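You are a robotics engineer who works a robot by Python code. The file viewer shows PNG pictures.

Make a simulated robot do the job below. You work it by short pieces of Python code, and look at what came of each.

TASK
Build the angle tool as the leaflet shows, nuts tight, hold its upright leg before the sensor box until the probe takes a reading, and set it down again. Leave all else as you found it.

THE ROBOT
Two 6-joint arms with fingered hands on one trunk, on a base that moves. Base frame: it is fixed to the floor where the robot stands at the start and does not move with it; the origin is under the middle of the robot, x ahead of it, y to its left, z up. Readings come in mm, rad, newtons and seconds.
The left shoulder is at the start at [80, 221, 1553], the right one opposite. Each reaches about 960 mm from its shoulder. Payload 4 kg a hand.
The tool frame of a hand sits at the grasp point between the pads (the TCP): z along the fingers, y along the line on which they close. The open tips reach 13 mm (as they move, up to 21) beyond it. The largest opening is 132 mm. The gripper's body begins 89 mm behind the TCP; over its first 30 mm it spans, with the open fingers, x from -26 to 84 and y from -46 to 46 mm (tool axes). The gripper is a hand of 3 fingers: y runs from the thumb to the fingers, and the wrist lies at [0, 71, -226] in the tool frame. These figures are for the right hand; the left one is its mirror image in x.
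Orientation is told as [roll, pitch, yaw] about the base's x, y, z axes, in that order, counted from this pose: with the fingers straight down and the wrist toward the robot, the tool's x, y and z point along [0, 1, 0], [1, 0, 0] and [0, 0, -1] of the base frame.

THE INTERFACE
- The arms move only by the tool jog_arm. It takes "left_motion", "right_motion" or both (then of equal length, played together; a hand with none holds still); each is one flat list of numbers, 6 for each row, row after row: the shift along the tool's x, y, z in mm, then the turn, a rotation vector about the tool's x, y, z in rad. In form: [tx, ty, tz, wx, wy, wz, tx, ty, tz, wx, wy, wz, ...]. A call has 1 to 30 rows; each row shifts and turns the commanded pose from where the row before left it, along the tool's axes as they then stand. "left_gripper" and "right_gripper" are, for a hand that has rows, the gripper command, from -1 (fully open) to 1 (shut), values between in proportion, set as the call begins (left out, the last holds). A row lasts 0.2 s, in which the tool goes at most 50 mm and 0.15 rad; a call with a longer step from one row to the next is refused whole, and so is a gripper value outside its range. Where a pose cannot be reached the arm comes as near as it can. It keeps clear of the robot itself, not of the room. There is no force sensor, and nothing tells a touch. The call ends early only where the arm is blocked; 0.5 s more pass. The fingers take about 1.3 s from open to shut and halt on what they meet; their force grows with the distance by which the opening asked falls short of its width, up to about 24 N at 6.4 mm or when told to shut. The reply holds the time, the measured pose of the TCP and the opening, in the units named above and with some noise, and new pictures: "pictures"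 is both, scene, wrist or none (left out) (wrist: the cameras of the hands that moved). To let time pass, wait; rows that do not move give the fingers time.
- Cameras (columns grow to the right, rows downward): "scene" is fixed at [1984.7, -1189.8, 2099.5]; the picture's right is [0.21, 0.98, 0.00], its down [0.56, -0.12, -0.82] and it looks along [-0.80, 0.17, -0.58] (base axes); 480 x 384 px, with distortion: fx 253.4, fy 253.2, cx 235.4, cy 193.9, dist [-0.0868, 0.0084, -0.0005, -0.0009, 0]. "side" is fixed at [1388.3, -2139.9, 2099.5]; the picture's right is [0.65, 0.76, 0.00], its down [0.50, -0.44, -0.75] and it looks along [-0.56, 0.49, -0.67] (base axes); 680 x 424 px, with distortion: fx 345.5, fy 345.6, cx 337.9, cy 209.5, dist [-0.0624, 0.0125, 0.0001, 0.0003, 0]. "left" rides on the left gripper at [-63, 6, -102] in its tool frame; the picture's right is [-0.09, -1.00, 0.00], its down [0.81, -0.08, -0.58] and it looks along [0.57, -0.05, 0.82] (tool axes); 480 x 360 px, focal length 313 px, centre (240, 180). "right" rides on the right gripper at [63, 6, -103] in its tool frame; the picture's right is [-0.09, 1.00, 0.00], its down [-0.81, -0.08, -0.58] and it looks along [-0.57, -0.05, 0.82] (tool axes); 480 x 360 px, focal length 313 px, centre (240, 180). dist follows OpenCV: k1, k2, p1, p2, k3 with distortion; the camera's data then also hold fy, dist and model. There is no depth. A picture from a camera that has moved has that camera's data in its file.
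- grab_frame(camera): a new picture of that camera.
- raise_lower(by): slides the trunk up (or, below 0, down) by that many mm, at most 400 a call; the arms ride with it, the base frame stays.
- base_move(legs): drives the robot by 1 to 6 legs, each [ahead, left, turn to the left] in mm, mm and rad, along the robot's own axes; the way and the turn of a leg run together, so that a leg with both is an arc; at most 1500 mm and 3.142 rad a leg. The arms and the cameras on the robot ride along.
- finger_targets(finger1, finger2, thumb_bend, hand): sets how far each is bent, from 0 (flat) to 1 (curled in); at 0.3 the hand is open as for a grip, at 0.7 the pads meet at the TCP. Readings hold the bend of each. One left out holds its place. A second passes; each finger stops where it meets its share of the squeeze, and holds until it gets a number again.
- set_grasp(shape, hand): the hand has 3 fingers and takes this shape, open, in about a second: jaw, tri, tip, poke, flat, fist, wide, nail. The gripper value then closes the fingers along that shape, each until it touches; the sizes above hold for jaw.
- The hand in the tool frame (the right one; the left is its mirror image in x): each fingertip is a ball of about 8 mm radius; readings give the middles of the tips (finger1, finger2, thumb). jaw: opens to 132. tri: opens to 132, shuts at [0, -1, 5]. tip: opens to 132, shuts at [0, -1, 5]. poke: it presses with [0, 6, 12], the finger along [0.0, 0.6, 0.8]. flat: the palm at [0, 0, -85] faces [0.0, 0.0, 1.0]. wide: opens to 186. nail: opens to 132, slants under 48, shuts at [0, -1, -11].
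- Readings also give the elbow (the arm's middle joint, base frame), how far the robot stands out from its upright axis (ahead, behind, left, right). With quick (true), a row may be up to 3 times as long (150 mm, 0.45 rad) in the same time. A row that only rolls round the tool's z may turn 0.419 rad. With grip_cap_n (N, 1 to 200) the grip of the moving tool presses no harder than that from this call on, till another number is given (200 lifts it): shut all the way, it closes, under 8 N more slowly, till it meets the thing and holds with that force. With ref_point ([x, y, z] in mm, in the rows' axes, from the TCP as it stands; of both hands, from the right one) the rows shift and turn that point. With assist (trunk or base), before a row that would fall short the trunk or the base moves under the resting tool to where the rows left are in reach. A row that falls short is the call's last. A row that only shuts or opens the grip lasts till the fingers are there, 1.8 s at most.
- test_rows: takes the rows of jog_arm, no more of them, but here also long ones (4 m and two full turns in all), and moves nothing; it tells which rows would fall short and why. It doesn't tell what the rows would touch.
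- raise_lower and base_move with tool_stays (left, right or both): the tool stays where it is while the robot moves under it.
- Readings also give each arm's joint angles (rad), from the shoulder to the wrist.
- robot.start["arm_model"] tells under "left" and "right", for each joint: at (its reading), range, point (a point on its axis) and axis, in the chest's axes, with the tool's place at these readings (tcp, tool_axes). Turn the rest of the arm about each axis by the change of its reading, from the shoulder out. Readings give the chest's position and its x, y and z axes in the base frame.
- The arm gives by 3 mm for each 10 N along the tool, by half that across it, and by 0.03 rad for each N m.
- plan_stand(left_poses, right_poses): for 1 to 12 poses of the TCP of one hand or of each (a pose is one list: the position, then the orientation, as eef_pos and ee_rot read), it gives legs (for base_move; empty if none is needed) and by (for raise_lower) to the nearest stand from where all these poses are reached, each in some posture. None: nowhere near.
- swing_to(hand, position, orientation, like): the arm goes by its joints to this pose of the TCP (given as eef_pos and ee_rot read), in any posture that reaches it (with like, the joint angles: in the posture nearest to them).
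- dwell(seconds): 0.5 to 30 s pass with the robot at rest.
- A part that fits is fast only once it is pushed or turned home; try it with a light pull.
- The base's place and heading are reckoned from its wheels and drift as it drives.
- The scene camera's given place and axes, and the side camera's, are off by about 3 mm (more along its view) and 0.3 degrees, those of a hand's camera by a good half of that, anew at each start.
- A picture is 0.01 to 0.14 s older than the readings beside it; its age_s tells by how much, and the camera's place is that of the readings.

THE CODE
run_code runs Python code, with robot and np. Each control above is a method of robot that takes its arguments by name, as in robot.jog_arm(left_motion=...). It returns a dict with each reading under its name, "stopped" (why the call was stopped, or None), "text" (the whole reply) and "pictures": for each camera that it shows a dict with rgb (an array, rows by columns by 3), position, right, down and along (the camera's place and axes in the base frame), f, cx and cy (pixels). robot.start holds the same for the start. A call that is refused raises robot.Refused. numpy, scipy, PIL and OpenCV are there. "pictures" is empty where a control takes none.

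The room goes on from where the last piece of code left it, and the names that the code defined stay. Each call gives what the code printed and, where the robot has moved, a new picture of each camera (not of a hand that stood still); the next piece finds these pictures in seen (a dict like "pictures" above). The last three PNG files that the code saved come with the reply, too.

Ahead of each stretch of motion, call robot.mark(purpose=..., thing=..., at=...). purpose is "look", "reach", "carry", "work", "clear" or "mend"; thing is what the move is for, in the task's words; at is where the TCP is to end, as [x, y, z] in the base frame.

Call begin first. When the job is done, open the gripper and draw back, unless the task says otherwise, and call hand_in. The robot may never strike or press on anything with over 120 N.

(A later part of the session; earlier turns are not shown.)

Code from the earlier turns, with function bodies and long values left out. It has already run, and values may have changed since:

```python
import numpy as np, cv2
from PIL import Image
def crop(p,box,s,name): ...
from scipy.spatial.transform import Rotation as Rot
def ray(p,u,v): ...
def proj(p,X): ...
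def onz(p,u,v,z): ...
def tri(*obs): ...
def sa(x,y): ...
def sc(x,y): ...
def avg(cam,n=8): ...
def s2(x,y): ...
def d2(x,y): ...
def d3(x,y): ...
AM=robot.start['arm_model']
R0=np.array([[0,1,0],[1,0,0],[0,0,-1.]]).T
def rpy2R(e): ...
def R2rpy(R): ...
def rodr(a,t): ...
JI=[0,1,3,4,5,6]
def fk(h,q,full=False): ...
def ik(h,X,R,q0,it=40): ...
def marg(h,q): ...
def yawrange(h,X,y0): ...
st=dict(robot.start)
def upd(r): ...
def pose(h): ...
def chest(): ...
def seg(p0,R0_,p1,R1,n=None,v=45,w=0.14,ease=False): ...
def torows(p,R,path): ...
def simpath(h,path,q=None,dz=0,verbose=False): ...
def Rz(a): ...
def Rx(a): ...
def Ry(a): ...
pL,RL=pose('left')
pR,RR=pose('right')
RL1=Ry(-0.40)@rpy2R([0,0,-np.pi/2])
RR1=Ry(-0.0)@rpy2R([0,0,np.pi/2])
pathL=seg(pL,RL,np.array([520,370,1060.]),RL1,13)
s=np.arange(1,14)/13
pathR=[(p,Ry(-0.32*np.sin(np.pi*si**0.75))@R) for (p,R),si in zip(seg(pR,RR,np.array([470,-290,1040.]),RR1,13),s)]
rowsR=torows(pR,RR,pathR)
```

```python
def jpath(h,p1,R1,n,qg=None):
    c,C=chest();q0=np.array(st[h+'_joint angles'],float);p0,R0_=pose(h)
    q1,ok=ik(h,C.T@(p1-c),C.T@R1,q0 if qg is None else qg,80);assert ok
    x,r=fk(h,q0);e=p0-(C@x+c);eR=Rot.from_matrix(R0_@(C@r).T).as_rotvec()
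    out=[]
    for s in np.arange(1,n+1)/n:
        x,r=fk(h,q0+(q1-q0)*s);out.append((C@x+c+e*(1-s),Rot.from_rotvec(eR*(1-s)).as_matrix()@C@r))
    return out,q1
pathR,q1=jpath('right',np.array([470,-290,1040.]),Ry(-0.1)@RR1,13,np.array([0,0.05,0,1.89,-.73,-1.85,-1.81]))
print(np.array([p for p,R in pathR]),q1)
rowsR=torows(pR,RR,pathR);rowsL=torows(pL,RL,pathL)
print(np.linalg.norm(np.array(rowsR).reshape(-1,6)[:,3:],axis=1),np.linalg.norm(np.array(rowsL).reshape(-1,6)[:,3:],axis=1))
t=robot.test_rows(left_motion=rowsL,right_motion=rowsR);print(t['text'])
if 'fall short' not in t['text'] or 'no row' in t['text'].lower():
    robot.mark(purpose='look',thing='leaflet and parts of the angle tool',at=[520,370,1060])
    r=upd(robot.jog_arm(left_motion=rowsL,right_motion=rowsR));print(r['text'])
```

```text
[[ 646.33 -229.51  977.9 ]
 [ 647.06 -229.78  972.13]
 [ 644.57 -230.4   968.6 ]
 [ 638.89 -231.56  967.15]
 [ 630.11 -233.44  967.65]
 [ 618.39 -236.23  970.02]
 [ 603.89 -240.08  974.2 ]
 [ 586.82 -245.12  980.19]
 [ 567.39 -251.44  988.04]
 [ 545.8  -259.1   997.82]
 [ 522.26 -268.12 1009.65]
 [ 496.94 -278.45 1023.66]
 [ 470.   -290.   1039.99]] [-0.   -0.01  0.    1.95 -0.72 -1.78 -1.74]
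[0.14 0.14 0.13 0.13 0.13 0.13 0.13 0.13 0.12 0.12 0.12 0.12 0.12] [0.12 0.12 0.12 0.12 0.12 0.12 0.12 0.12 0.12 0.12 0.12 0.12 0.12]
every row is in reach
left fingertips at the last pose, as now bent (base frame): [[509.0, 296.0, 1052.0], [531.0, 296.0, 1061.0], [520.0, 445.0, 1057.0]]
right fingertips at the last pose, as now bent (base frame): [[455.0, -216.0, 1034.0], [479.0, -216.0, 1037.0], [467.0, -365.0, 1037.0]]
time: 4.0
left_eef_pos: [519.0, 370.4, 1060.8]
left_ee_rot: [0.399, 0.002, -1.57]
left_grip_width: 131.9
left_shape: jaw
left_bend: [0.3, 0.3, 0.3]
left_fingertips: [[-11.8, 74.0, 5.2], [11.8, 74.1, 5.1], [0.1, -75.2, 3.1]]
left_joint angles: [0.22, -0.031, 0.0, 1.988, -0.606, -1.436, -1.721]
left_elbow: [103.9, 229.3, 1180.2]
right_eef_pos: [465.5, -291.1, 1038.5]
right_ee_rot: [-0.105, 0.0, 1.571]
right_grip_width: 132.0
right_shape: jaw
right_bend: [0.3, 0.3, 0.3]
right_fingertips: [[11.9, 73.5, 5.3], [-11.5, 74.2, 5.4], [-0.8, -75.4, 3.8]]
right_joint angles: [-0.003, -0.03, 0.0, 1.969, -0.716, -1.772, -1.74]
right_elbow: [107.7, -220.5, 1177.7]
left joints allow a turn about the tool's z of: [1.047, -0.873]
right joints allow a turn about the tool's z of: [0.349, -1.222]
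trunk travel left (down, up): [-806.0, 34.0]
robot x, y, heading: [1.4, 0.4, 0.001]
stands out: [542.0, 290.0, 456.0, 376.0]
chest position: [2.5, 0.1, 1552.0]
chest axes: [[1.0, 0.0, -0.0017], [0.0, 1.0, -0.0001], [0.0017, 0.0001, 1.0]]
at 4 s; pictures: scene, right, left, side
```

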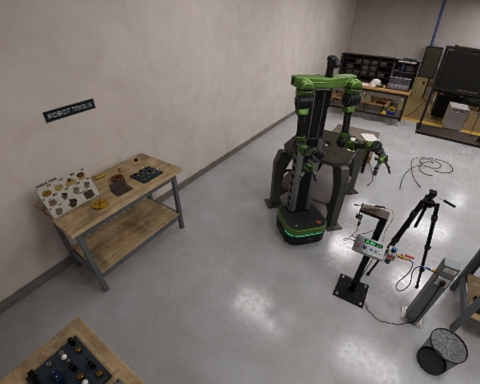

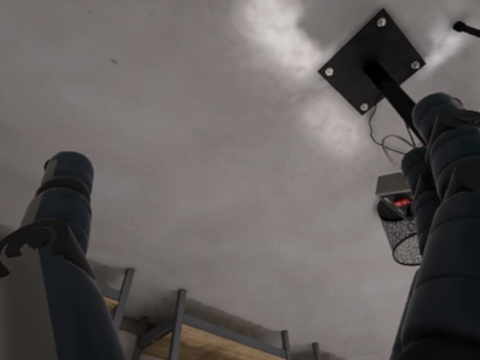

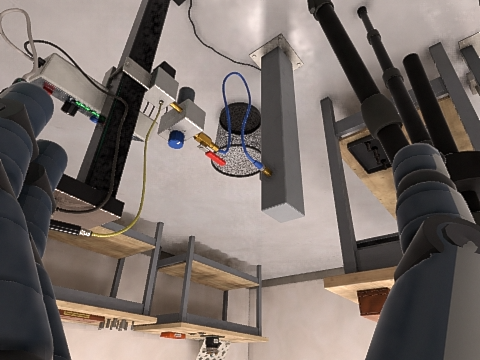

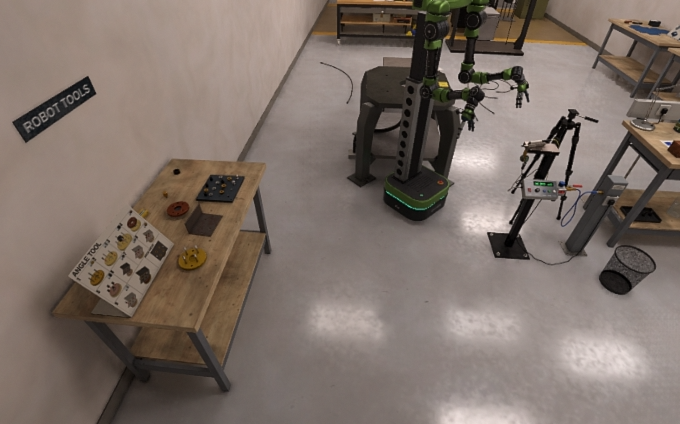

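```python
def legs_to(wps):
    x,y,h=st['robot x, y, heading'];out=[]
    for X,Y,H in wps:
        dh=H-h;d=np.array([X-x,Y-y]);a=-(h+dh/2)
        b=np.array([[np.cos(a),-np.sin(a)],[np.sin(a),np.cos(a)]])@d
        k=1 if abs(dh)<1e-6 else (dh/2)/np.sin(dh/2)
        out.append([float(b[0]*k),float(b[1]*k),float(dh)]);x,y,h=X,Y,H
    return out
HT=-2.373
TO=np.array([31.5,-1677.4,0]);TR=Rz(HT)
def T2B(p): return TO+TR@np.array(p,float)
def B2T(p): return TR.T@(np.array(p,float)-TO)
g=T2B([-450,0,0])
L=legs_to([(90,-350,-0.3),(240,-850,-1.3),(g[0],g[1],HT)]);print(L)
robot.mark(purpose='look',thing='leaflet and parts on the work table',at=list(map(float,T2B([70,370,1060]))))
r=upd(robot.base_move(legs=L));print(r['text'])
```

```text
[[140.33076390193102, -334.5566453583742, -0.301], [483.0615127433009, -251.08168177645732, -1.0], [489.4841294480602, 258.30547604099525, -1.0730000000000002]]
time: 12.9
left_eef_pos: [209.8, -1959.7, 1062.2]
left_ee_rot: [0.4, 0.001, 2.31]
left_grip_width: 131.9
left_shape: jaw
left_bend: [0.3, 0.3, 0.3]
left_fingertips: [[-11.8, 74.0, 5.2], [11.8, 74.1, 5.1], [0.1, -75.2, 3.1]]
left_joint angles: [0.22, -0.031, 0.0, 1.988, -0.606, -1.436, -1.723]
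left_elbow: [421.3, -1577.9, 1178.4]
right_eef_pos: [-194.1, -1434.9, 1038.8]
right_ee_rot: [-0.106, -0.002, -0.833]
right_grip_width: 132.0
right_shape: jaw
right_bend: [0.3, 0.3, 0.3]
right_fingertips: [[11.9, 73.5, 5.3], [-11.5, 74.2, 5.4], [-0.8, -75.4, 3.8]]
right_joint angles: [-0.003, -0.03, 0.0, 1.969, -0.716, -1.773, -1.74]
right_elbow: [115.2, -1246.4, 1175.8]
trunk travel left (down, up): [-806.0, 34.0]
robot x, y, heading: [342.6, -1337.7, -2.404]
stands out: [542.0, 290.0, 456.0, 376.0]
chest position: [343.7, -1338.4, 1551.5]
chest axes: [[-0.7393, -0.6734, -0.0013], [0.6734, -0.7393, -0.0001], [-0.0009, -0.0009, 1.0]]
cut short: leg 2, 3
at 13 s; pictures: scene, right, left, side
```

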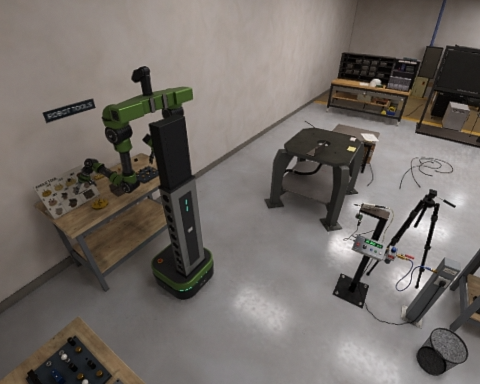

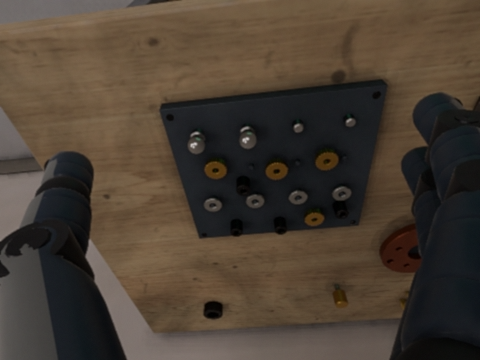

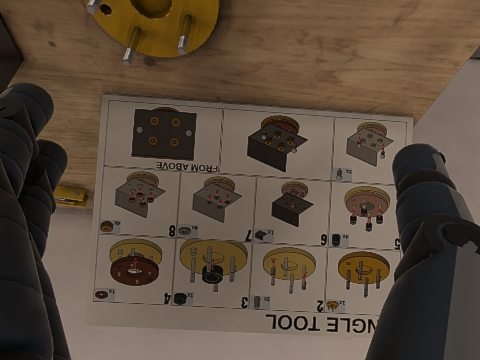

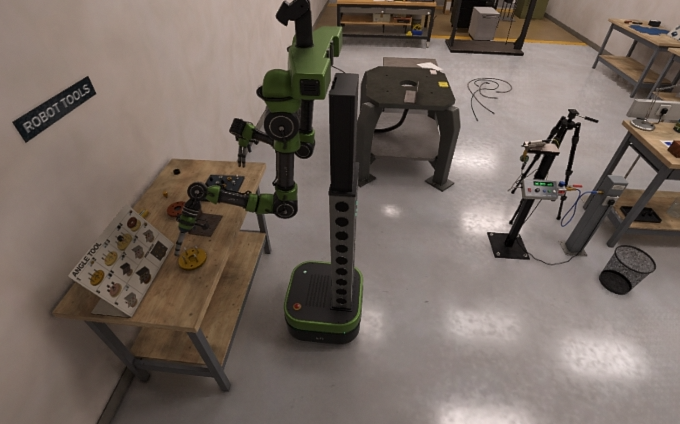

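```python
L1=avg('left',8);R1=avg('right',8)
def show(p,box,s,name,rot=180,gain=1.0,gamma=1.0):
    a=p['rgb'] if isinstance(p,dict) else p
    a=(np.clip((a/255.)**gamma*gain,0,1)*255).astype(np.uint8)
    im=Image.fromarray(a).crop(box)
    im=im.resize((int(im.width*s),int(im.height*s)),Image.BICUBIC)
    if rot: im=im.rotate(rot,expand=True)
    im.save(name)
show(L1,(80,85,420,345),4.5,'a.png',gain=1.5)
show(R1,(150,70,430,330),5,'b.png',gain=1.7)
show(L1,(40,0,260,80),5,'c.png',gain=1.7)
```

```text
at 13 s; pictures: a.png, b.png, c.png
```

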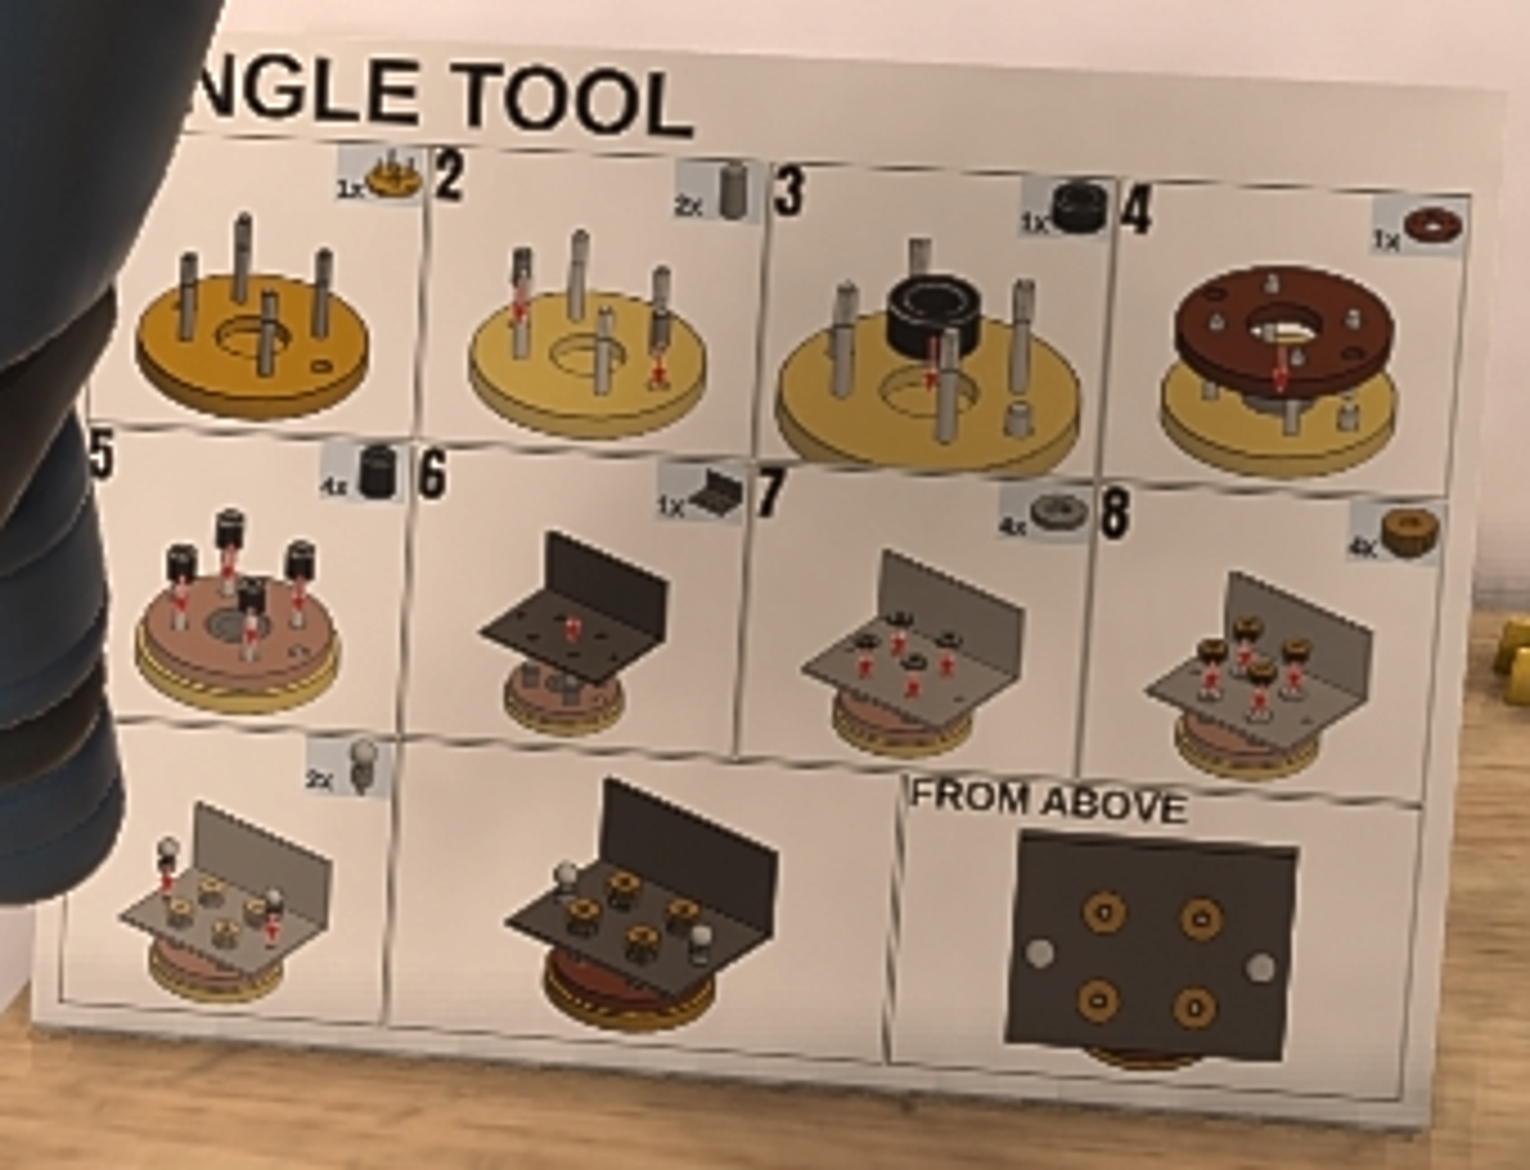

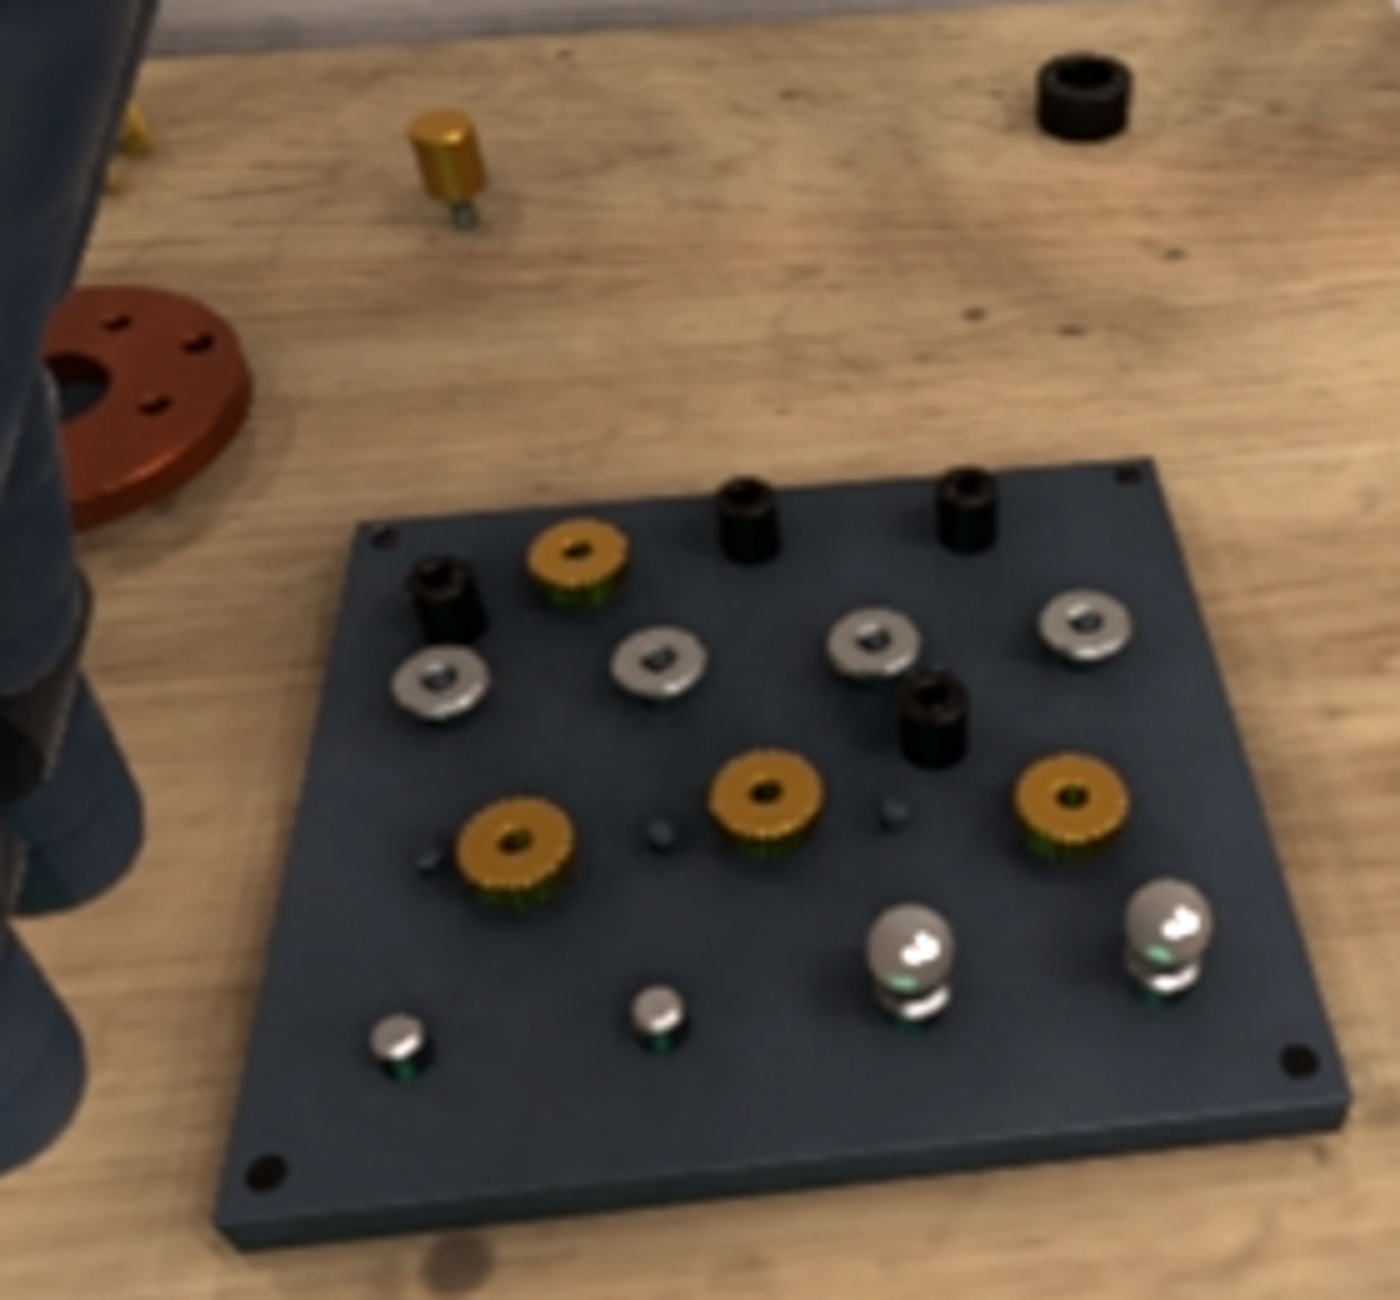

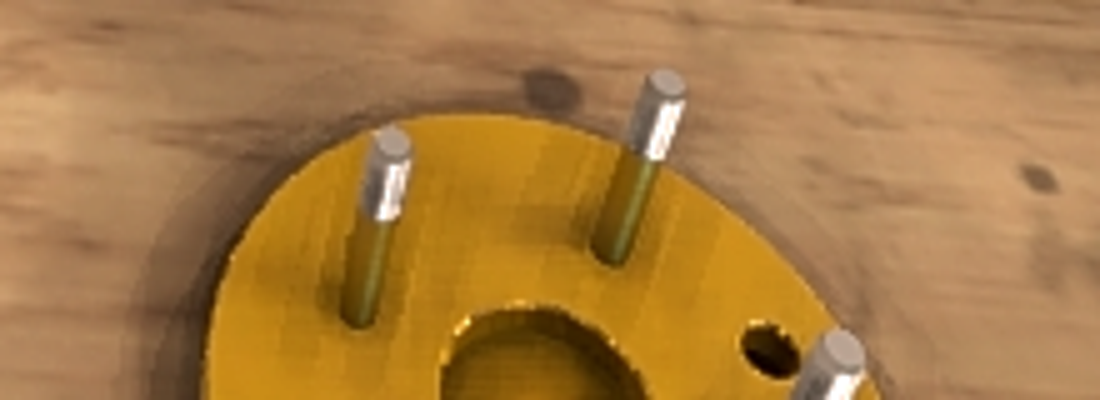

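```python
S2=avg('scene',4);D2=avg('side',4)
crop(D2,(160,220,400,400),5,'a.png');crop(S2,(60,190,240,320),6,'b.png')
def rb(x,y): return (R1,430-x/5-.5,330-y/5-.5)
for n,x,y,z in [('tray fl',218,1218,815),('tray fr',1350,1098,815),('tray br',1153,460,815),('tray bl',357,522,815),('dowel1',398,1035,830),('dowel2',657,1008,830),('ball1',910,946,840),('ball2',1168,920,840),('nut1',515,842,827),('nut2',766,792,827),('nut3',1071,796,827),('nut4',578,551,827),
  ('w1',440,678,825),('w2',658,658,825),('w3',873,639,825),('w4',1085,621,825),('s1',438,575,835),('s2',746,494,835),('s3',966,484,835),('s4',933,691,835),('ring',1085,72,820)]:
    print(n,B2T(onz(*rb(x,y),z)))
for u,v in [(0,28),(200,0),(153,333),(400,318),(40,165)]: print(B2T(onz(R1,u,v,800)))
print('robot',B2T(st['robot x, y, heading'][:2]+[0]))
print('yellow',B2T(onz(L1,152,2,815)))
```

```text
tray fl [  84.23 -181.08  815.  ]
tray fr [  80.81 -432.62  815.  ]
tray br [ 311.54 -435.95  815.  ]
tray bl [ 315.4  -182.59  815.  ]
dowel1 [ 116.   -220.24  830.  ]
dowel2 [ 115.54 -278.21  830.  ]
ball1 [ 118.12 -336.7   840.  ]
ball2 [ 117.51 -396.07  840.  ]
nut1 [ 170.59 -242.48  827.  ]
nut2 [ 178.54 -305.65  827.  ]
nut3 [ 166.95 -382.92  827.  ]
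nut4 [ 278.37 -254.72  827.  ]
w1 [ 232.92 -218.01  825.  ]
w2 [ 232.65 -277.88  825.  ]
w3 [ 232.09 -338.04  825.  ]
w4 [ 231.23 -398.39  825.  ]
s1 [ 264.19 -217.22  835.  ]
s2 [ 287.98 -305.59  835.  ]
s3 [ 283.65 -371.23  835.  ]
s4 [ 200.63 -351.54  835.  ]
ring [ 567.35 -460.02  820.  ]
[ -19.74 -568.38  800.  ]
[ -19.12 -366.14  800.  ]
[ 679.36 -630.54  800.  ]
[686.39 -36.72 800.  ]
[ 148.11 -622.13  800.  ]
robot [-459.78  -27.95    0.  ]
yellow [146.81 232.67 815.  ]
at 13 s; pictures: a.png, b.png
```

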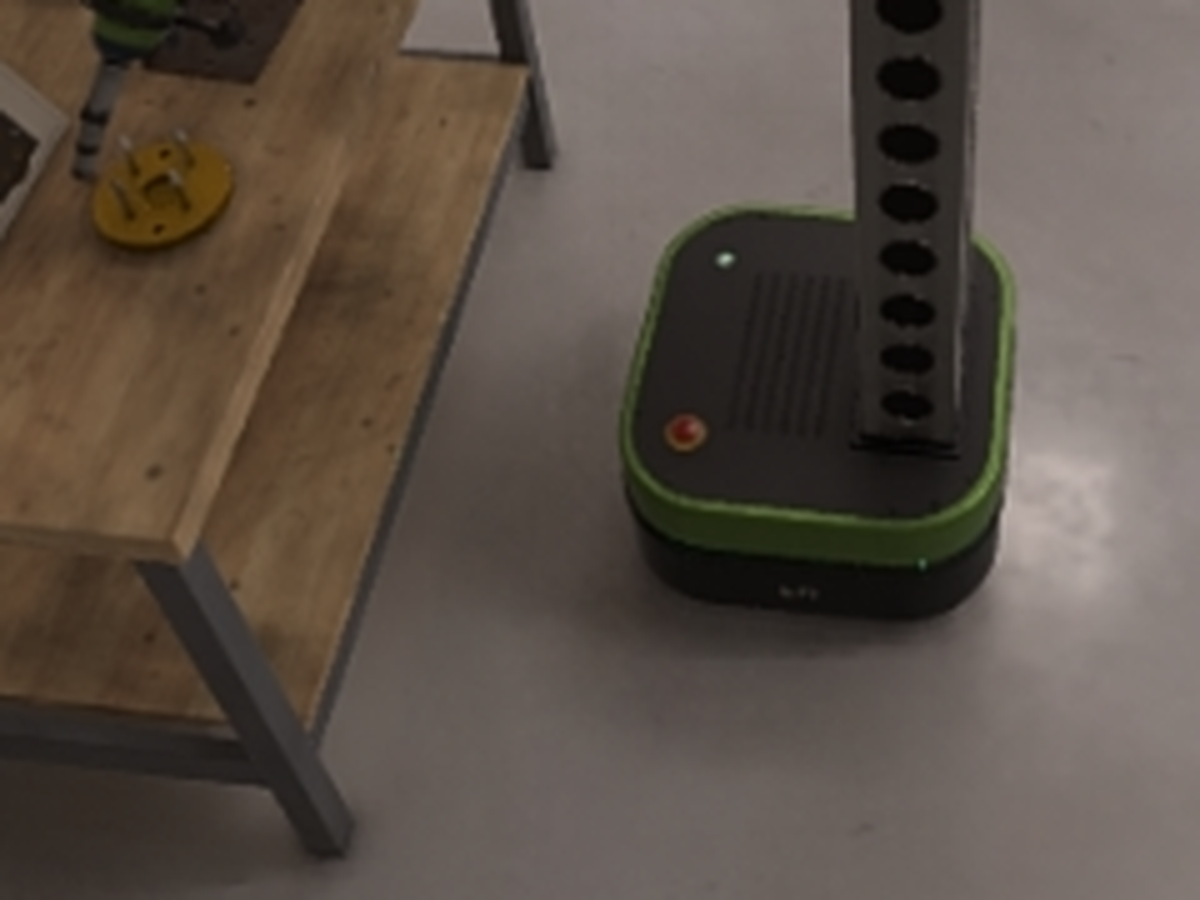

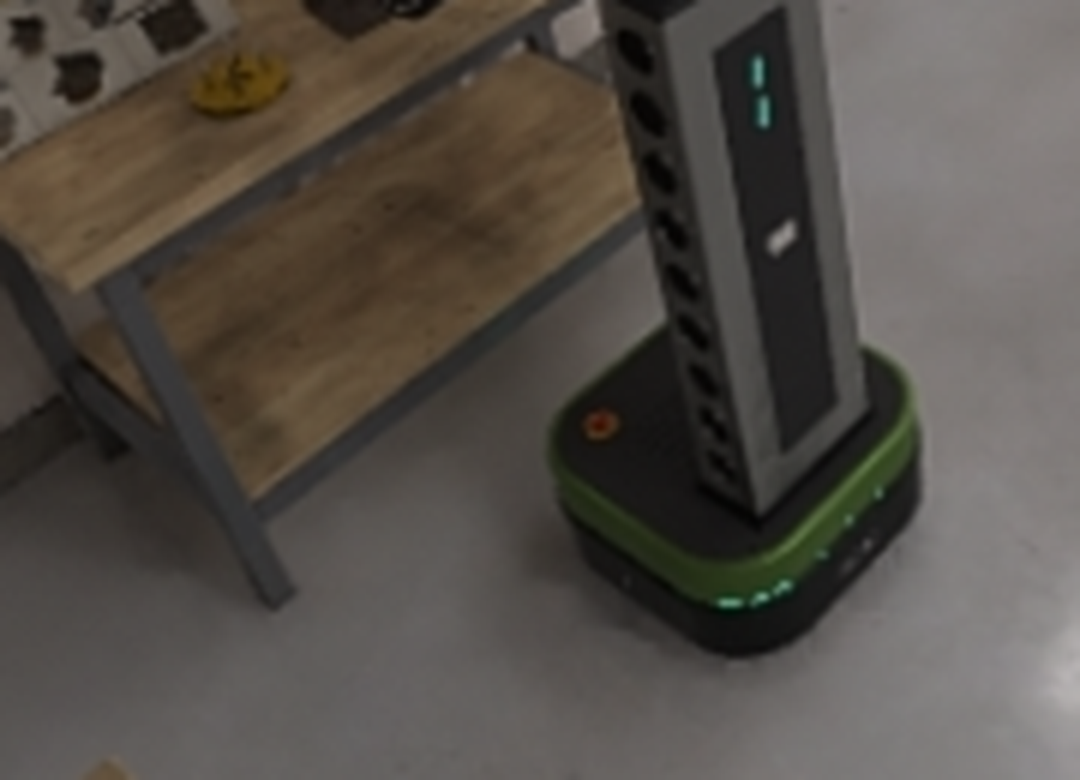

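```python
def d4(x,y): return (D2,160+x/5-.5,220+y/5-.5)
def s4(x,y): return (S2,60+x/6-.5,190+y/6-.5)
X,e=tri(d4(685,430),s4(600,424));print('estop',B2T(X),e)
X2,e=tri(d4(314,722),s4(255,500));print('shelf corner',B2T(X2),e)
for x,y in [(622,420),(640,320),(660,262),(1015,320),(1005,420),(800,520),(800,208)]: print(B2T(onz(*d4(x,y),X[2]-10)))
for x,y in [(340,640),(420,400),(525,90)]: print('shelf',B2T(onz(*d4(x,y),X2[2])))
# analytic-ish scan of yaw range by numeric IK on the non-flipped wrist branch
def solve(h,X,R,seeds=None):
    sg=1 if h=='right' else -1
    best=None
    az=np.arctan2(X[1]+sg*221,X[0]-74)
    for q5,q7 in([(-.6,-1.7),(.6,1.7),(0,0),(-.3,-2.8),(.3,2.8)] if seeds is None else seeds):
        q,ok=ik(h,X,R,[-sg*az,.3,0,1.4,q5,-1.4,q7],40)
        if ok:
            q[[4,6]]=(q[[4,6]]+np.pi)%(2*np.pi)-np.pi
            if best is None or marg(h,q)>marg(h,best): best=q
    return best
def yawmap(h,X):
    s=''
    for d in range(0,360,15):
        q=solve(h,np.array(X,float),rpy2R([0,0,np.radians(d)]))
        s+=('|' if d%90==0 else '')+('#' if q is not None and marg(h,q)>.04 else '.')
    return s
for a0,l0 in[(-290,-60),(-290,60),(-290,160)]:
  for zc in (1230,1330,1430,1530):
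    print(a0,l0,zc,' '.join(n+':'+yawmap('right',[a-a0,l-l0,z-zc]) for n,a,l,z in[('dow',116,-220,830),('ball',117,-396,840),('yel',147,235,850),('red',375,-90,825)]))
```

```text
estop [-293.16  112.59  243.49] [1.6, 1.6]
shelf corner [ 55.9  507.24 215.42] [1.0, 1.0]
[-210.7   101.34  233.49]
[-203.65  -50.81  233.49]
[-212.09 -147.47  233.49]
[-693.76  -95.14  233.49]
[-686.99   57.98  233.49]
[-449.71  217.83  233.49]
[-388.79 -258.23  233.49]
shelf [ 57.46 410.01 215.42]
shelf [ 57.08  85.9  215.42]
shelf [  55.78 -462.23  215.42]
-290 -60 1230 dow:|......|...###|..###.|...... ball:|......|.###..|###...|...... yel:|......|....##|###..#|#####. red:|......|.#####|#.####|##....
-290 -60 1330 dow:|......|.#####|#.####|#..... ball:|......|#####.|#####.|...... yel:|#.....|..####|####.#|###### red:|.....#|######|#.####|####..
-290 -60 1430 dow:|......|######|#.####|##.... ball:|....##|#####.|######|...... yel:|......|.....#|####.#|####.. red:|......|..####|#.####|#.....
-290 -60 1530 dow:|....##|######|#.####|#####. ball:|..####|#####.|######|##.... yel:|......|......|......|...... red:|......|......|......|......
-290 60 1230 dow:|......|..###.|.###..|...... ball:|......|###..#|###...|...... yel:|......|....##|###.##|###... red:|......|.#####|..####|#.....
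-290 60 1330 dow:|......|#####.|######|...... ball:|....##|####.#|####..|...... yel:|......|...###|###.##|####.. red:|.....#|######|..####|###...
-290 60 1430 dow:|.....#|#####.|######|#..... ball:|...###|####.#|#####.|...... yel:|......|.#####|###.##|###### red:|......|######|######|##....
-290 60 1530 dow:|..####|#####.|######|###... ball:|######|####.#|######|##.... yel:|......|...###|###.##|#####. red:|......|.....#|###...|......
-290 160 1230 dow:|......|####..|###...|...... ball:|.....#|###.##|##....|...... yel:|......|....##|##..##|##.... red:|......|######|.#####|#.....
-290 160 1330 dow:|.....#|####.#|#####.|...... ball:|...###|###.##|####..|...... yel:|......|...###|##..##|###... red:|....##|######|.#####|##....
-290 160 1430 dow:|....##|####.#|######|...... ball:|..####|###.##|#####.|...... yel:|......|..####|###.##|#####. red:|.....#|######|.#####|#.....
-290 160 1530 dow:|.#####|####.#|######|###... ball:|######|###.##|######|###### yel:|######|######|###.##|###### red:|......|....##|.##...|......
at 13 s; pictures: none, as the robot has not moved
```

```python
for a0,l0 in[(-250,0),(-250,-40)]:
  for zc in (1200,1260,1400,1460,1520,1580):
    print(a0,l0,zc,' '.join(n+':'+yawmap('right',[a-a0,l-l0,z-zc]) for n,a,l,z in[('dow',116,-220,840),('ring',555,-455,825),('yel',147,235,860),('red',375,-90,835)]),'Lyel',yawmap('left',[147-a0,235-l0,880-zc]))
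```

```text
-250 0 1200 dow:|......|......|......|...... ring:|......|....#.|#.....|...... yel:|......|.....#|###..#|###... red:|......|..####|#.####|#..... Lyel |......|......|......|......
-250 0 1260 dow:|......|..####|.####.|...... ring:|......|......|......|...... yel:|......|....##|###..#|####.. red:|......|.#####|#.####|##.... Lyel |......|...###|.###..|......
-250 0 1400 dow:|......|######|.#####|#..... ring:|......|......|......|...... yel:|......|..####|####.#|###### red:|#.####|######|#.####|###### Lyel |......|.#####|.#####|#.....
-250 0 1460 dow:|.....#|######|.#####|##.... ring:|......|......|......|...... yel:|##....|.#####|####.#|###### red:|......|######|#.####|###... Lyel |......|######|.#####|#.....
-250 0 1520 dow:|....##|######|.#####|###... ring:|......|......|......|...... yel:|......|...###|####.#|#####. red:|......|..####|#.####|#..... Lyel |.....#|######|.#####|##....
-250 0 1580 dow:|######|######|.#####|###### ring:|......|......|......|...... yel:|......|......|######|##.... red:|......|......|#.#...|...... Lyel |...###|######|.#####|####..
-250 -40 1200 dow:|......|......|......|...... ring:|......|...##.|##....|...... yel:|......|.....#|####.#|####.. red:|......|..####|#.####|#..... Lyel |......|......|......|......
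-250 -40 1260 dow:|......|...###|..###.|...... ring:|......|....#.|#.....|...... yel:|......|....##|####.#|#####. red:|......|.#####|#.####|##.... Lyel |......|...###|..###.|......
-250 -40 1400 dow:|......|.#####|######|#..... ring:|......|......|......|...... yel:|##....|.#####|####.#|###### red:|....##|######|#.####|#####. Lyel |......|.#####|#.####|#.....
-250 -40 1460 dow:|......|######|######|##.... ring:|......|......|......|...... yel:|......|...###|####.#|#####. red:|......|.#####|#.####|###... Lyel |......|######|#.####|##....
-250 -40 1520 dow:|....##|######|######|####.. ring:|......|......|......|...... yel:|......|.....#|####.#|###... red:|......|...###|#.####|...... Lyel |.....#|######|#.####|###...
-250 -40 1580 dow:|######|######|######|###### ring:|......|......|......|...... yel:|......|......|...#..|...... red:|......|......|......|...... Lyel |....##|######|######|#####.
at 13 s; pictures: none, as the robot has not moved
```

```python
for u,v in[(106,10),(152,2),(188,17),(138,29.6)]: print(B2T(onz(L1,u,v,824)))
g=T2B([-245,-50,0]);L=legs_to([(g[0],g[1],HT)]);print(L)
robot.mark(purpose='reach',thing='parts on the work table',at=list(map(float,T2B([220,-340,1040]))))
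r=upd(robot.base_move(legs=L));print(r['text'])
print(B2T(st['robot x, y, heading'][:2]+[0]))
L2=avg('left',8);R2=avg('right',8)
show(L2,(0,0,480,360),3.3,'a.png',gain=1.5)
show(R2,(0,0,480,360),3,'b.png',gain=1.6)
```

```text
[153.46 186.71 824.  ]
[141.76 235.24 824.  ]
[154.37 269.64 824.  ]
[172.5  214.79 824.  ]
[[215.10478208201866, -18.715461021782005, 0.030999999999999694]]
STOPPED stopped in leg 1: the robot was blocked (the scanner: something stands in the base's way); the commanded pose is now the measured one
time: 19.1
left_eef_pos: [67.6, -2091.2, 1062.4]
left_ee_rot: [0.4, 0.001, 2.339]
left_grip_width: 131.9
left_shape: jaw
left_bend: [0.3, 0.3, 0.3]
left_fingertips: [[-11.8, 74.0, 5.2], [11.8, 74.1, 5.1], [0.1, -75.2, 3.1]]
left_joint angles: [0.22, -0.031, 0.0, 1.988, -0.606, -1.436, -1.723]
left_elbow: [263.0, -1701.2, 1178.7]
right_eef_pos: [-352.7, -1578.9, 1039.0]
right_ee_rot: [-0.103, -0.001, -0.803]
right_grip_width: 132.0
right_shape: jaw
right_bend: [0.3, 0.3, 0.3]
right_fingertips: [[11.9, 73.5, 5.3], [-11.5, 74.2, 5.4], [-0.8, -75.4, 3.8]]
right_joint angles: [-0.003, -0.03, 0.0, 1.969, -0.716, -1.773, -1.74]
right_elbow: [-46.9, -1381.4, 1177.3]
trunk travel left (down, up): [-806.0, 34.0]
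robot x, y, heading: [188.4, -1465.2, -2.376]
stands out: [542.0, 290.0, 456.0, 376.0]
chest position: [181.6, -1466.8, 1551.9]
chest axes: [[-0.7194, -0.6946, -0.0017], [0.6946, -0.7194, -0.0002], [-0.0011, -0.0013, 1.0]]
stopped in leg 1: the robot was blocked (the scanner: something stands in the base's way); the commanded pose is now the measured one
[-260.3   -43.48    0.  ]
at 19 s; pictures: scene, right, left, side, a.png, b.png
```

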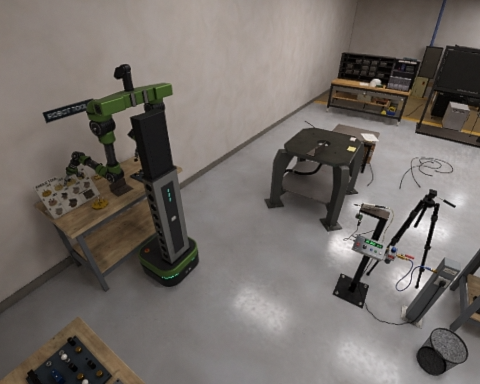

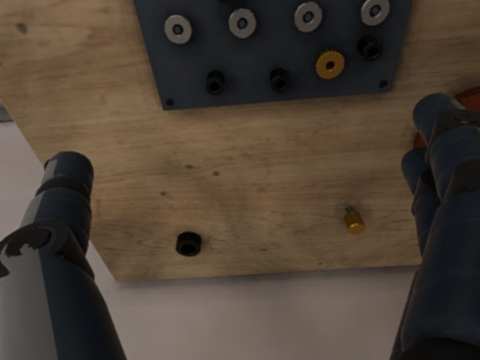

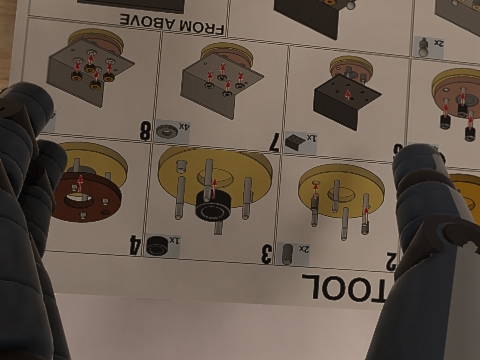

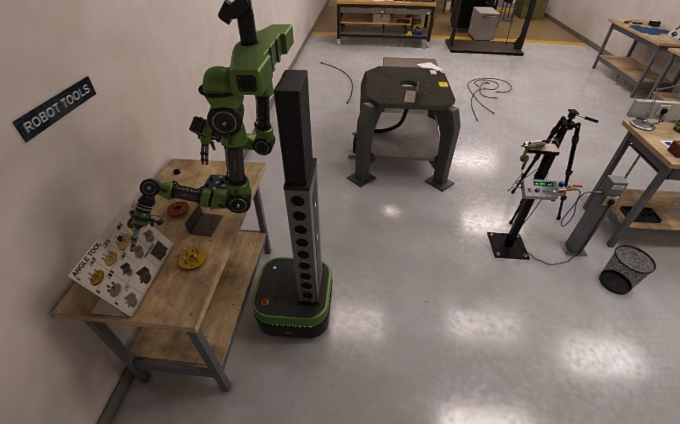

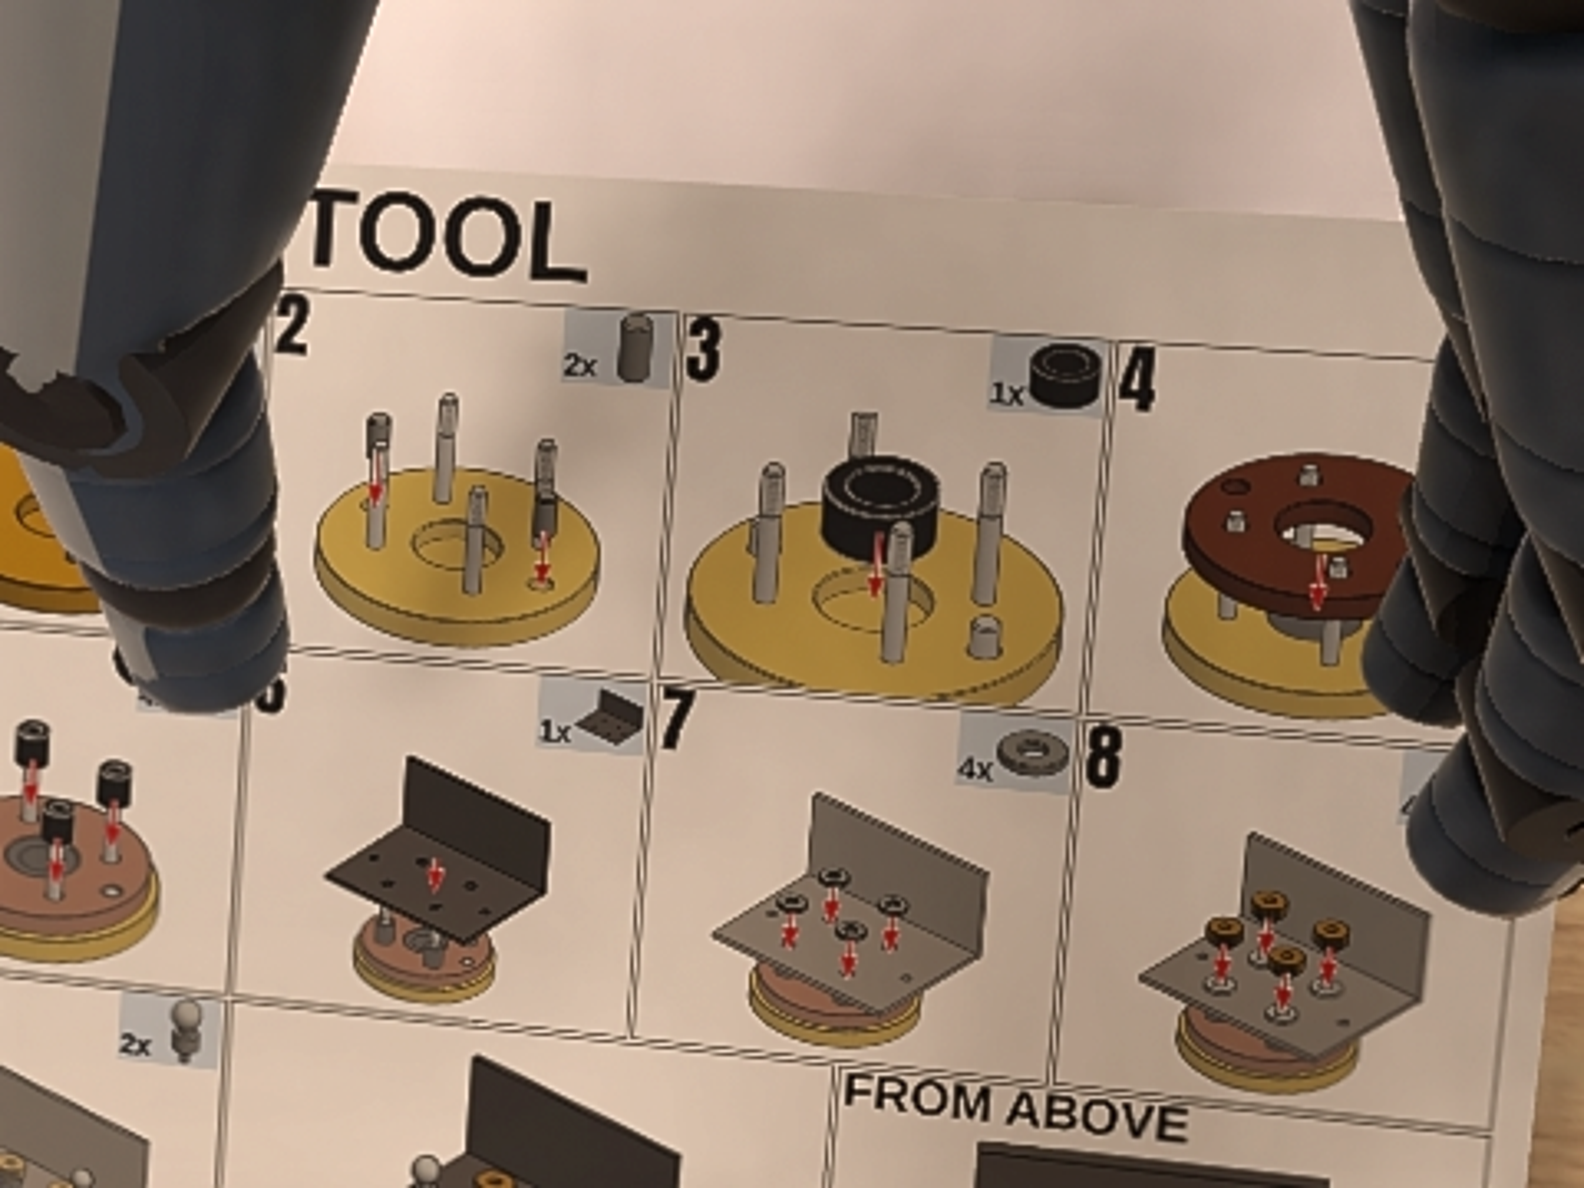

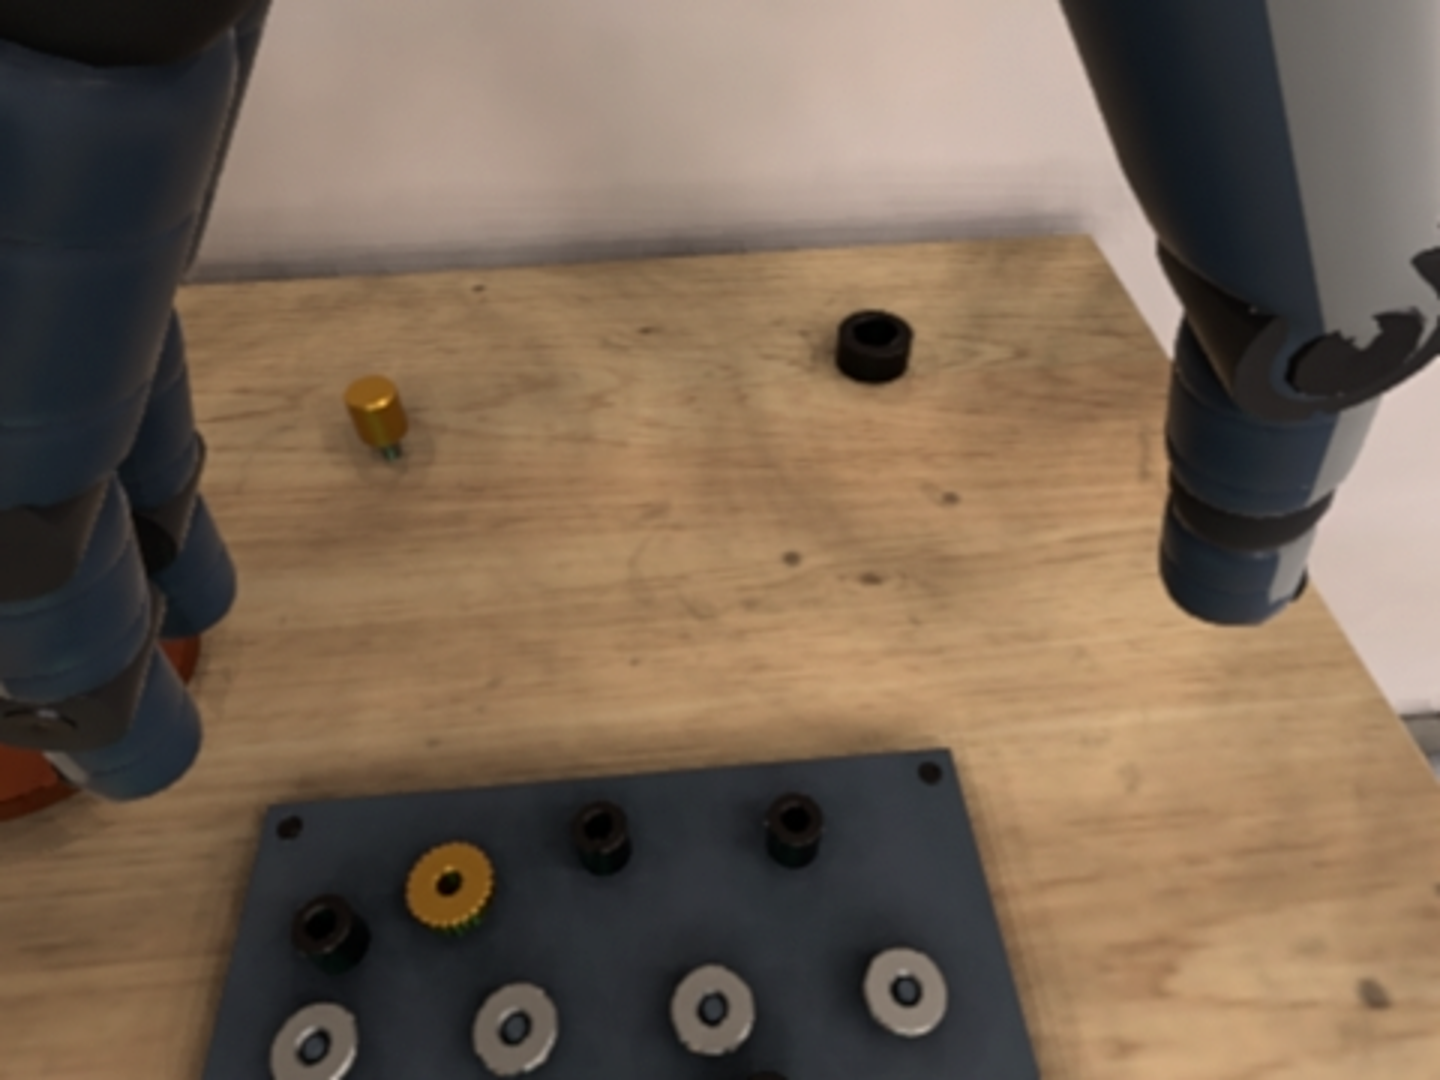

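```python
def r2(x,y): return (R2,480-x/3-.5,360-y/3-.5)
for n,a,b in [('screw bl',(385,538),(289,827)),('screw br',(1128,475),(929,773)),('nut4',(578,551),(449,883)),('w1',(440,678),(314,1046)),('w2',(658,658),(515,1028)),('w3',(873,639),(712,1009)),('w4',(1085,621),(905,990)),
 ('s1',(438,575),(322,921)),('s2',(746,494),(599,823)),('s3',(966,484),(795,818)),('ring',(1085,73),(875,330)),('spot1',(975,314),(792,558)),('spot2',(1072,330),(871,578)),('spot3',(1174,254),(950,497)),('spot4',(790,94),(645,330)),('brass',(441,126),(372,393))]:
    X,e=tri(rb(*a),r2(*b));print(n,B2T(X),e)
fs=[robot.grab_frame(camera='right') for i in range(6)]
print(fs[0].keys())
f0=[f['pictures']['right'] if 'pictures' in f else f for f in fs]
print(np.array([f['position'] for f in f0]));print(np.array([f['along'] for f in f0])*1000)
print([np.abs(f['rgb'].astype(int)-f0[0]['rgb']).mean() for f in f0])
if 'text' in fs[0]: print(fs[0]['text'])
```

```text
screw bl [ 278.6  -201.05  838.52] [0.7, 0.7]
screw br [ 277.92 -418.06  837.5 ] [1.2, 1.2]
nut4 [ 248.71 -259.76  852.82] [0.7, 0.7]
w1 [ 207.61 -226.12  850.37] [0.5, 0.5]
w2 [ 206.84 -281.19  850.82] [0.5, 0.5]
w3 [ 206.62 -336.22  850.43] [0.7, 0.7]
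w4 [ 206.68 -391.63  849.42] [0.9, 0.9]
s1 [ 239.33 -224.55  856.92] [0.4, 0.4]
s2 [ 261.77 -305.96  856.61] [1.0, 1.0]
s3 [ 257.63 -367.03  856.51] [0.8, 0.8]
ring [ 524.7  -449.57  840.01] [1.6, 1.6]
spot1 [ 391.7  -387.49  821.42] [1.1, 1.1]
spot2 [ 377.51 -419.59  821.21] [1.1, 1.1]
spot3 [ 422.99 -466.07  819.1 ] [1.1, 1.1]
spot4 [ 557.91 -331.16  824.22] [1.9, 1.9]
brass [ 469.61 -207.12  864.59] [0.4, 0.4]
dict_keys(['stopped', 'text', 'taken', 'pictures'])
[[ -296.1 -1530.3  1135.8]
 [ -296.1 -1530.3  1135.8]
 [ -296.1 -1530.3  1135.8]
 [ -296.1 -1530.3  1135.8]
 [ -296.1 -1530.3  1135.8]
 [ -296.1 -1530.3  1135.8]]
[[-507.3 -417.  -754.2]
 [-507.3 -417.  -754.2]
 [-507.3 -417.  -754.2]
 [-507.3 -417.  -754.2]
 [-507.3 -417.  -754.2]
 [-507.3 -417.  -754.2]]
[np.float64(0.0), np.float64(7.3360011574074075), np.float64(5.464782021604938), np.float64(7.33066936728395), np.float64(1.086429398148148), np.float64(6.5523746141975305)]
taken
at 19 s; pictures: none, as the robot has not moved
```

```python
x,y,h=st['robot x, y, heading']
def inchest(pT,RT,zc=None):
    c,C=chest()
    if zc is not None: c=np.array([c[0],c[1],zc])
    return C.T@(T2B(pT)-c),C.T@TR@RT
def RT(yaw): return rpy2R([0,0,np.radians(yaw)])
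def obs_pose(az,tilt,dist,tgt):
    # camera looks toward azimuth az (deg); tool leans that way by tilt
    R=Rz(np.radians(az))@Ry(-np.radians(tilt))@RT(-90)
    al=R@np.array([.57,-.05,.82]);cam=np.array(tgt)-al*dist
    return cam-R@np.array([-63,6,-102]),R,cam
for az in (0,-15,-30,-45,-60,-75,-90,-105):
  for tilt in(15,30):
    p,R,cam=obs_pose(az,tilt,255,[125,237,865])
    X,Rc=inchest(p,R,1400);q=solve('left',X,Rc)
    print(az,tilt,p,cam,q,None if q is None else round(marg('left',q),2))
for n,x,y,z in[('d1',398,1035,852),('d2',657,1008,852),('b1',910,946,865),('b2',1168,920,865)]: print(n,B2T(onz(*rb(x,y),z)))
print('yellow',B2T(onz(L1,152,2,834)))
```

```text
0 15 [ 17.74 230.25 947.14] [ -69.52  224.25 1029.36] [-0.1  -0.64  0.    2.58 -0.73 -1.72 -1.57] -0.01
0 30 [  0.13 230.25 916.58] [-105.43  224.25  973.41] [-0.21 -0.92  0.    2.51 -0.81 -1.34 -1.08] 0.06
-15 15 [ 19.64 258.24 947.14] [ -66.19  275.03 1029.36] [ 0.25 -0.68  0.    2.6  -0.5  -1.36 -2.02] -0.03
-15 30 [  2.64 262.8  916.58] [-100.88  284.32  973.41] [ 0.74 -0.9   0.    2.51 -0.04 -0.77 -2.36] 0.06
-30 15 [ 28.73 284.79 947.14] [ -49.83  323.22 1029.36] [ 0.57 -0.62  0.    2.57 -0.13 -1.23 -2.58] -0.0
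-30 30 [ 13.49 293.59 916.58] [-80.93 341.17 973.41] [ 1.09 -0.7   0.    2.45  0.49 -1.05 -3.08] -0.08
-45 15 [ 44.38 308.07 947.14] [ -21.56  365.53 1029.36] [ 0.76 -0.49  0.    2.51  0.19 -1.3  -3.  ] 0.0
-45 30 [ 31.93 320.52 916.58] [-46.95 390.92 973.41] [ 1.14 -0.49  0.    2.35  0.65 -1.3   2.99] 0.01
-60 15 [ 65.52 326.52 947.14] [  16.7   399.08 1029.36] [ 0.83 -0.34  0.    2.41  0.39 -1.44  3.01] -0.01
-60 30 [ 56.72 341.76 916.58] [ -1.26 430.18 973.41] [ 1.1  -0.3   0.    2.22  0.74 -1.48  2.87] 0.14
-75 15 [ 90.72 338.86 947.14] [  62.34  421.59 1029.36] [ 0.83 -0.2   0.    2.3   0.54 -1.57  2.82] 0.18
-75 30 [ 86.16 355.87 916.58] [ 53.05 456.28 973.41] [ 1.02 -0.13  0.    2.07  0.8  -1.62  2.76] 0.24
-90 15 [118.25 344.26 947.14] [ 112.25  431.52 1029.36] [ 0.79 -0.08  0.    2.18  0.64 -1.68  2.66] 0.33
-90 30 [118.25 361.87 916.58] [112.25 467.43 973.41] [ 0.93  0.02  0.    1.92  0.85 -1.73  2.65] 0.28
-105 15 [146.24 342.36 947.14] [ 163.03  428.19 1029.36] [ 0.73  0.03  0.    2.06  0.72 -1.78  2.52] 0.23
-105 30 [150.8  359.36 916.58] [172.32 462.88 973.41] [ 0.82  0.15  0.    1.76  0.88 -1.83  2.53] 0.18
d1 [ 101.91 -227.7   852.  ]
d2 [ 101.48 -281.5   852.  ]
b1 [ 101.39 -335.63  865.  ]
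b2 [ 100.83 -390.    865.  ]
yellow [136.16 238.1  834.  ]
at 19 s; pictures: none, as the robot has not moved
```

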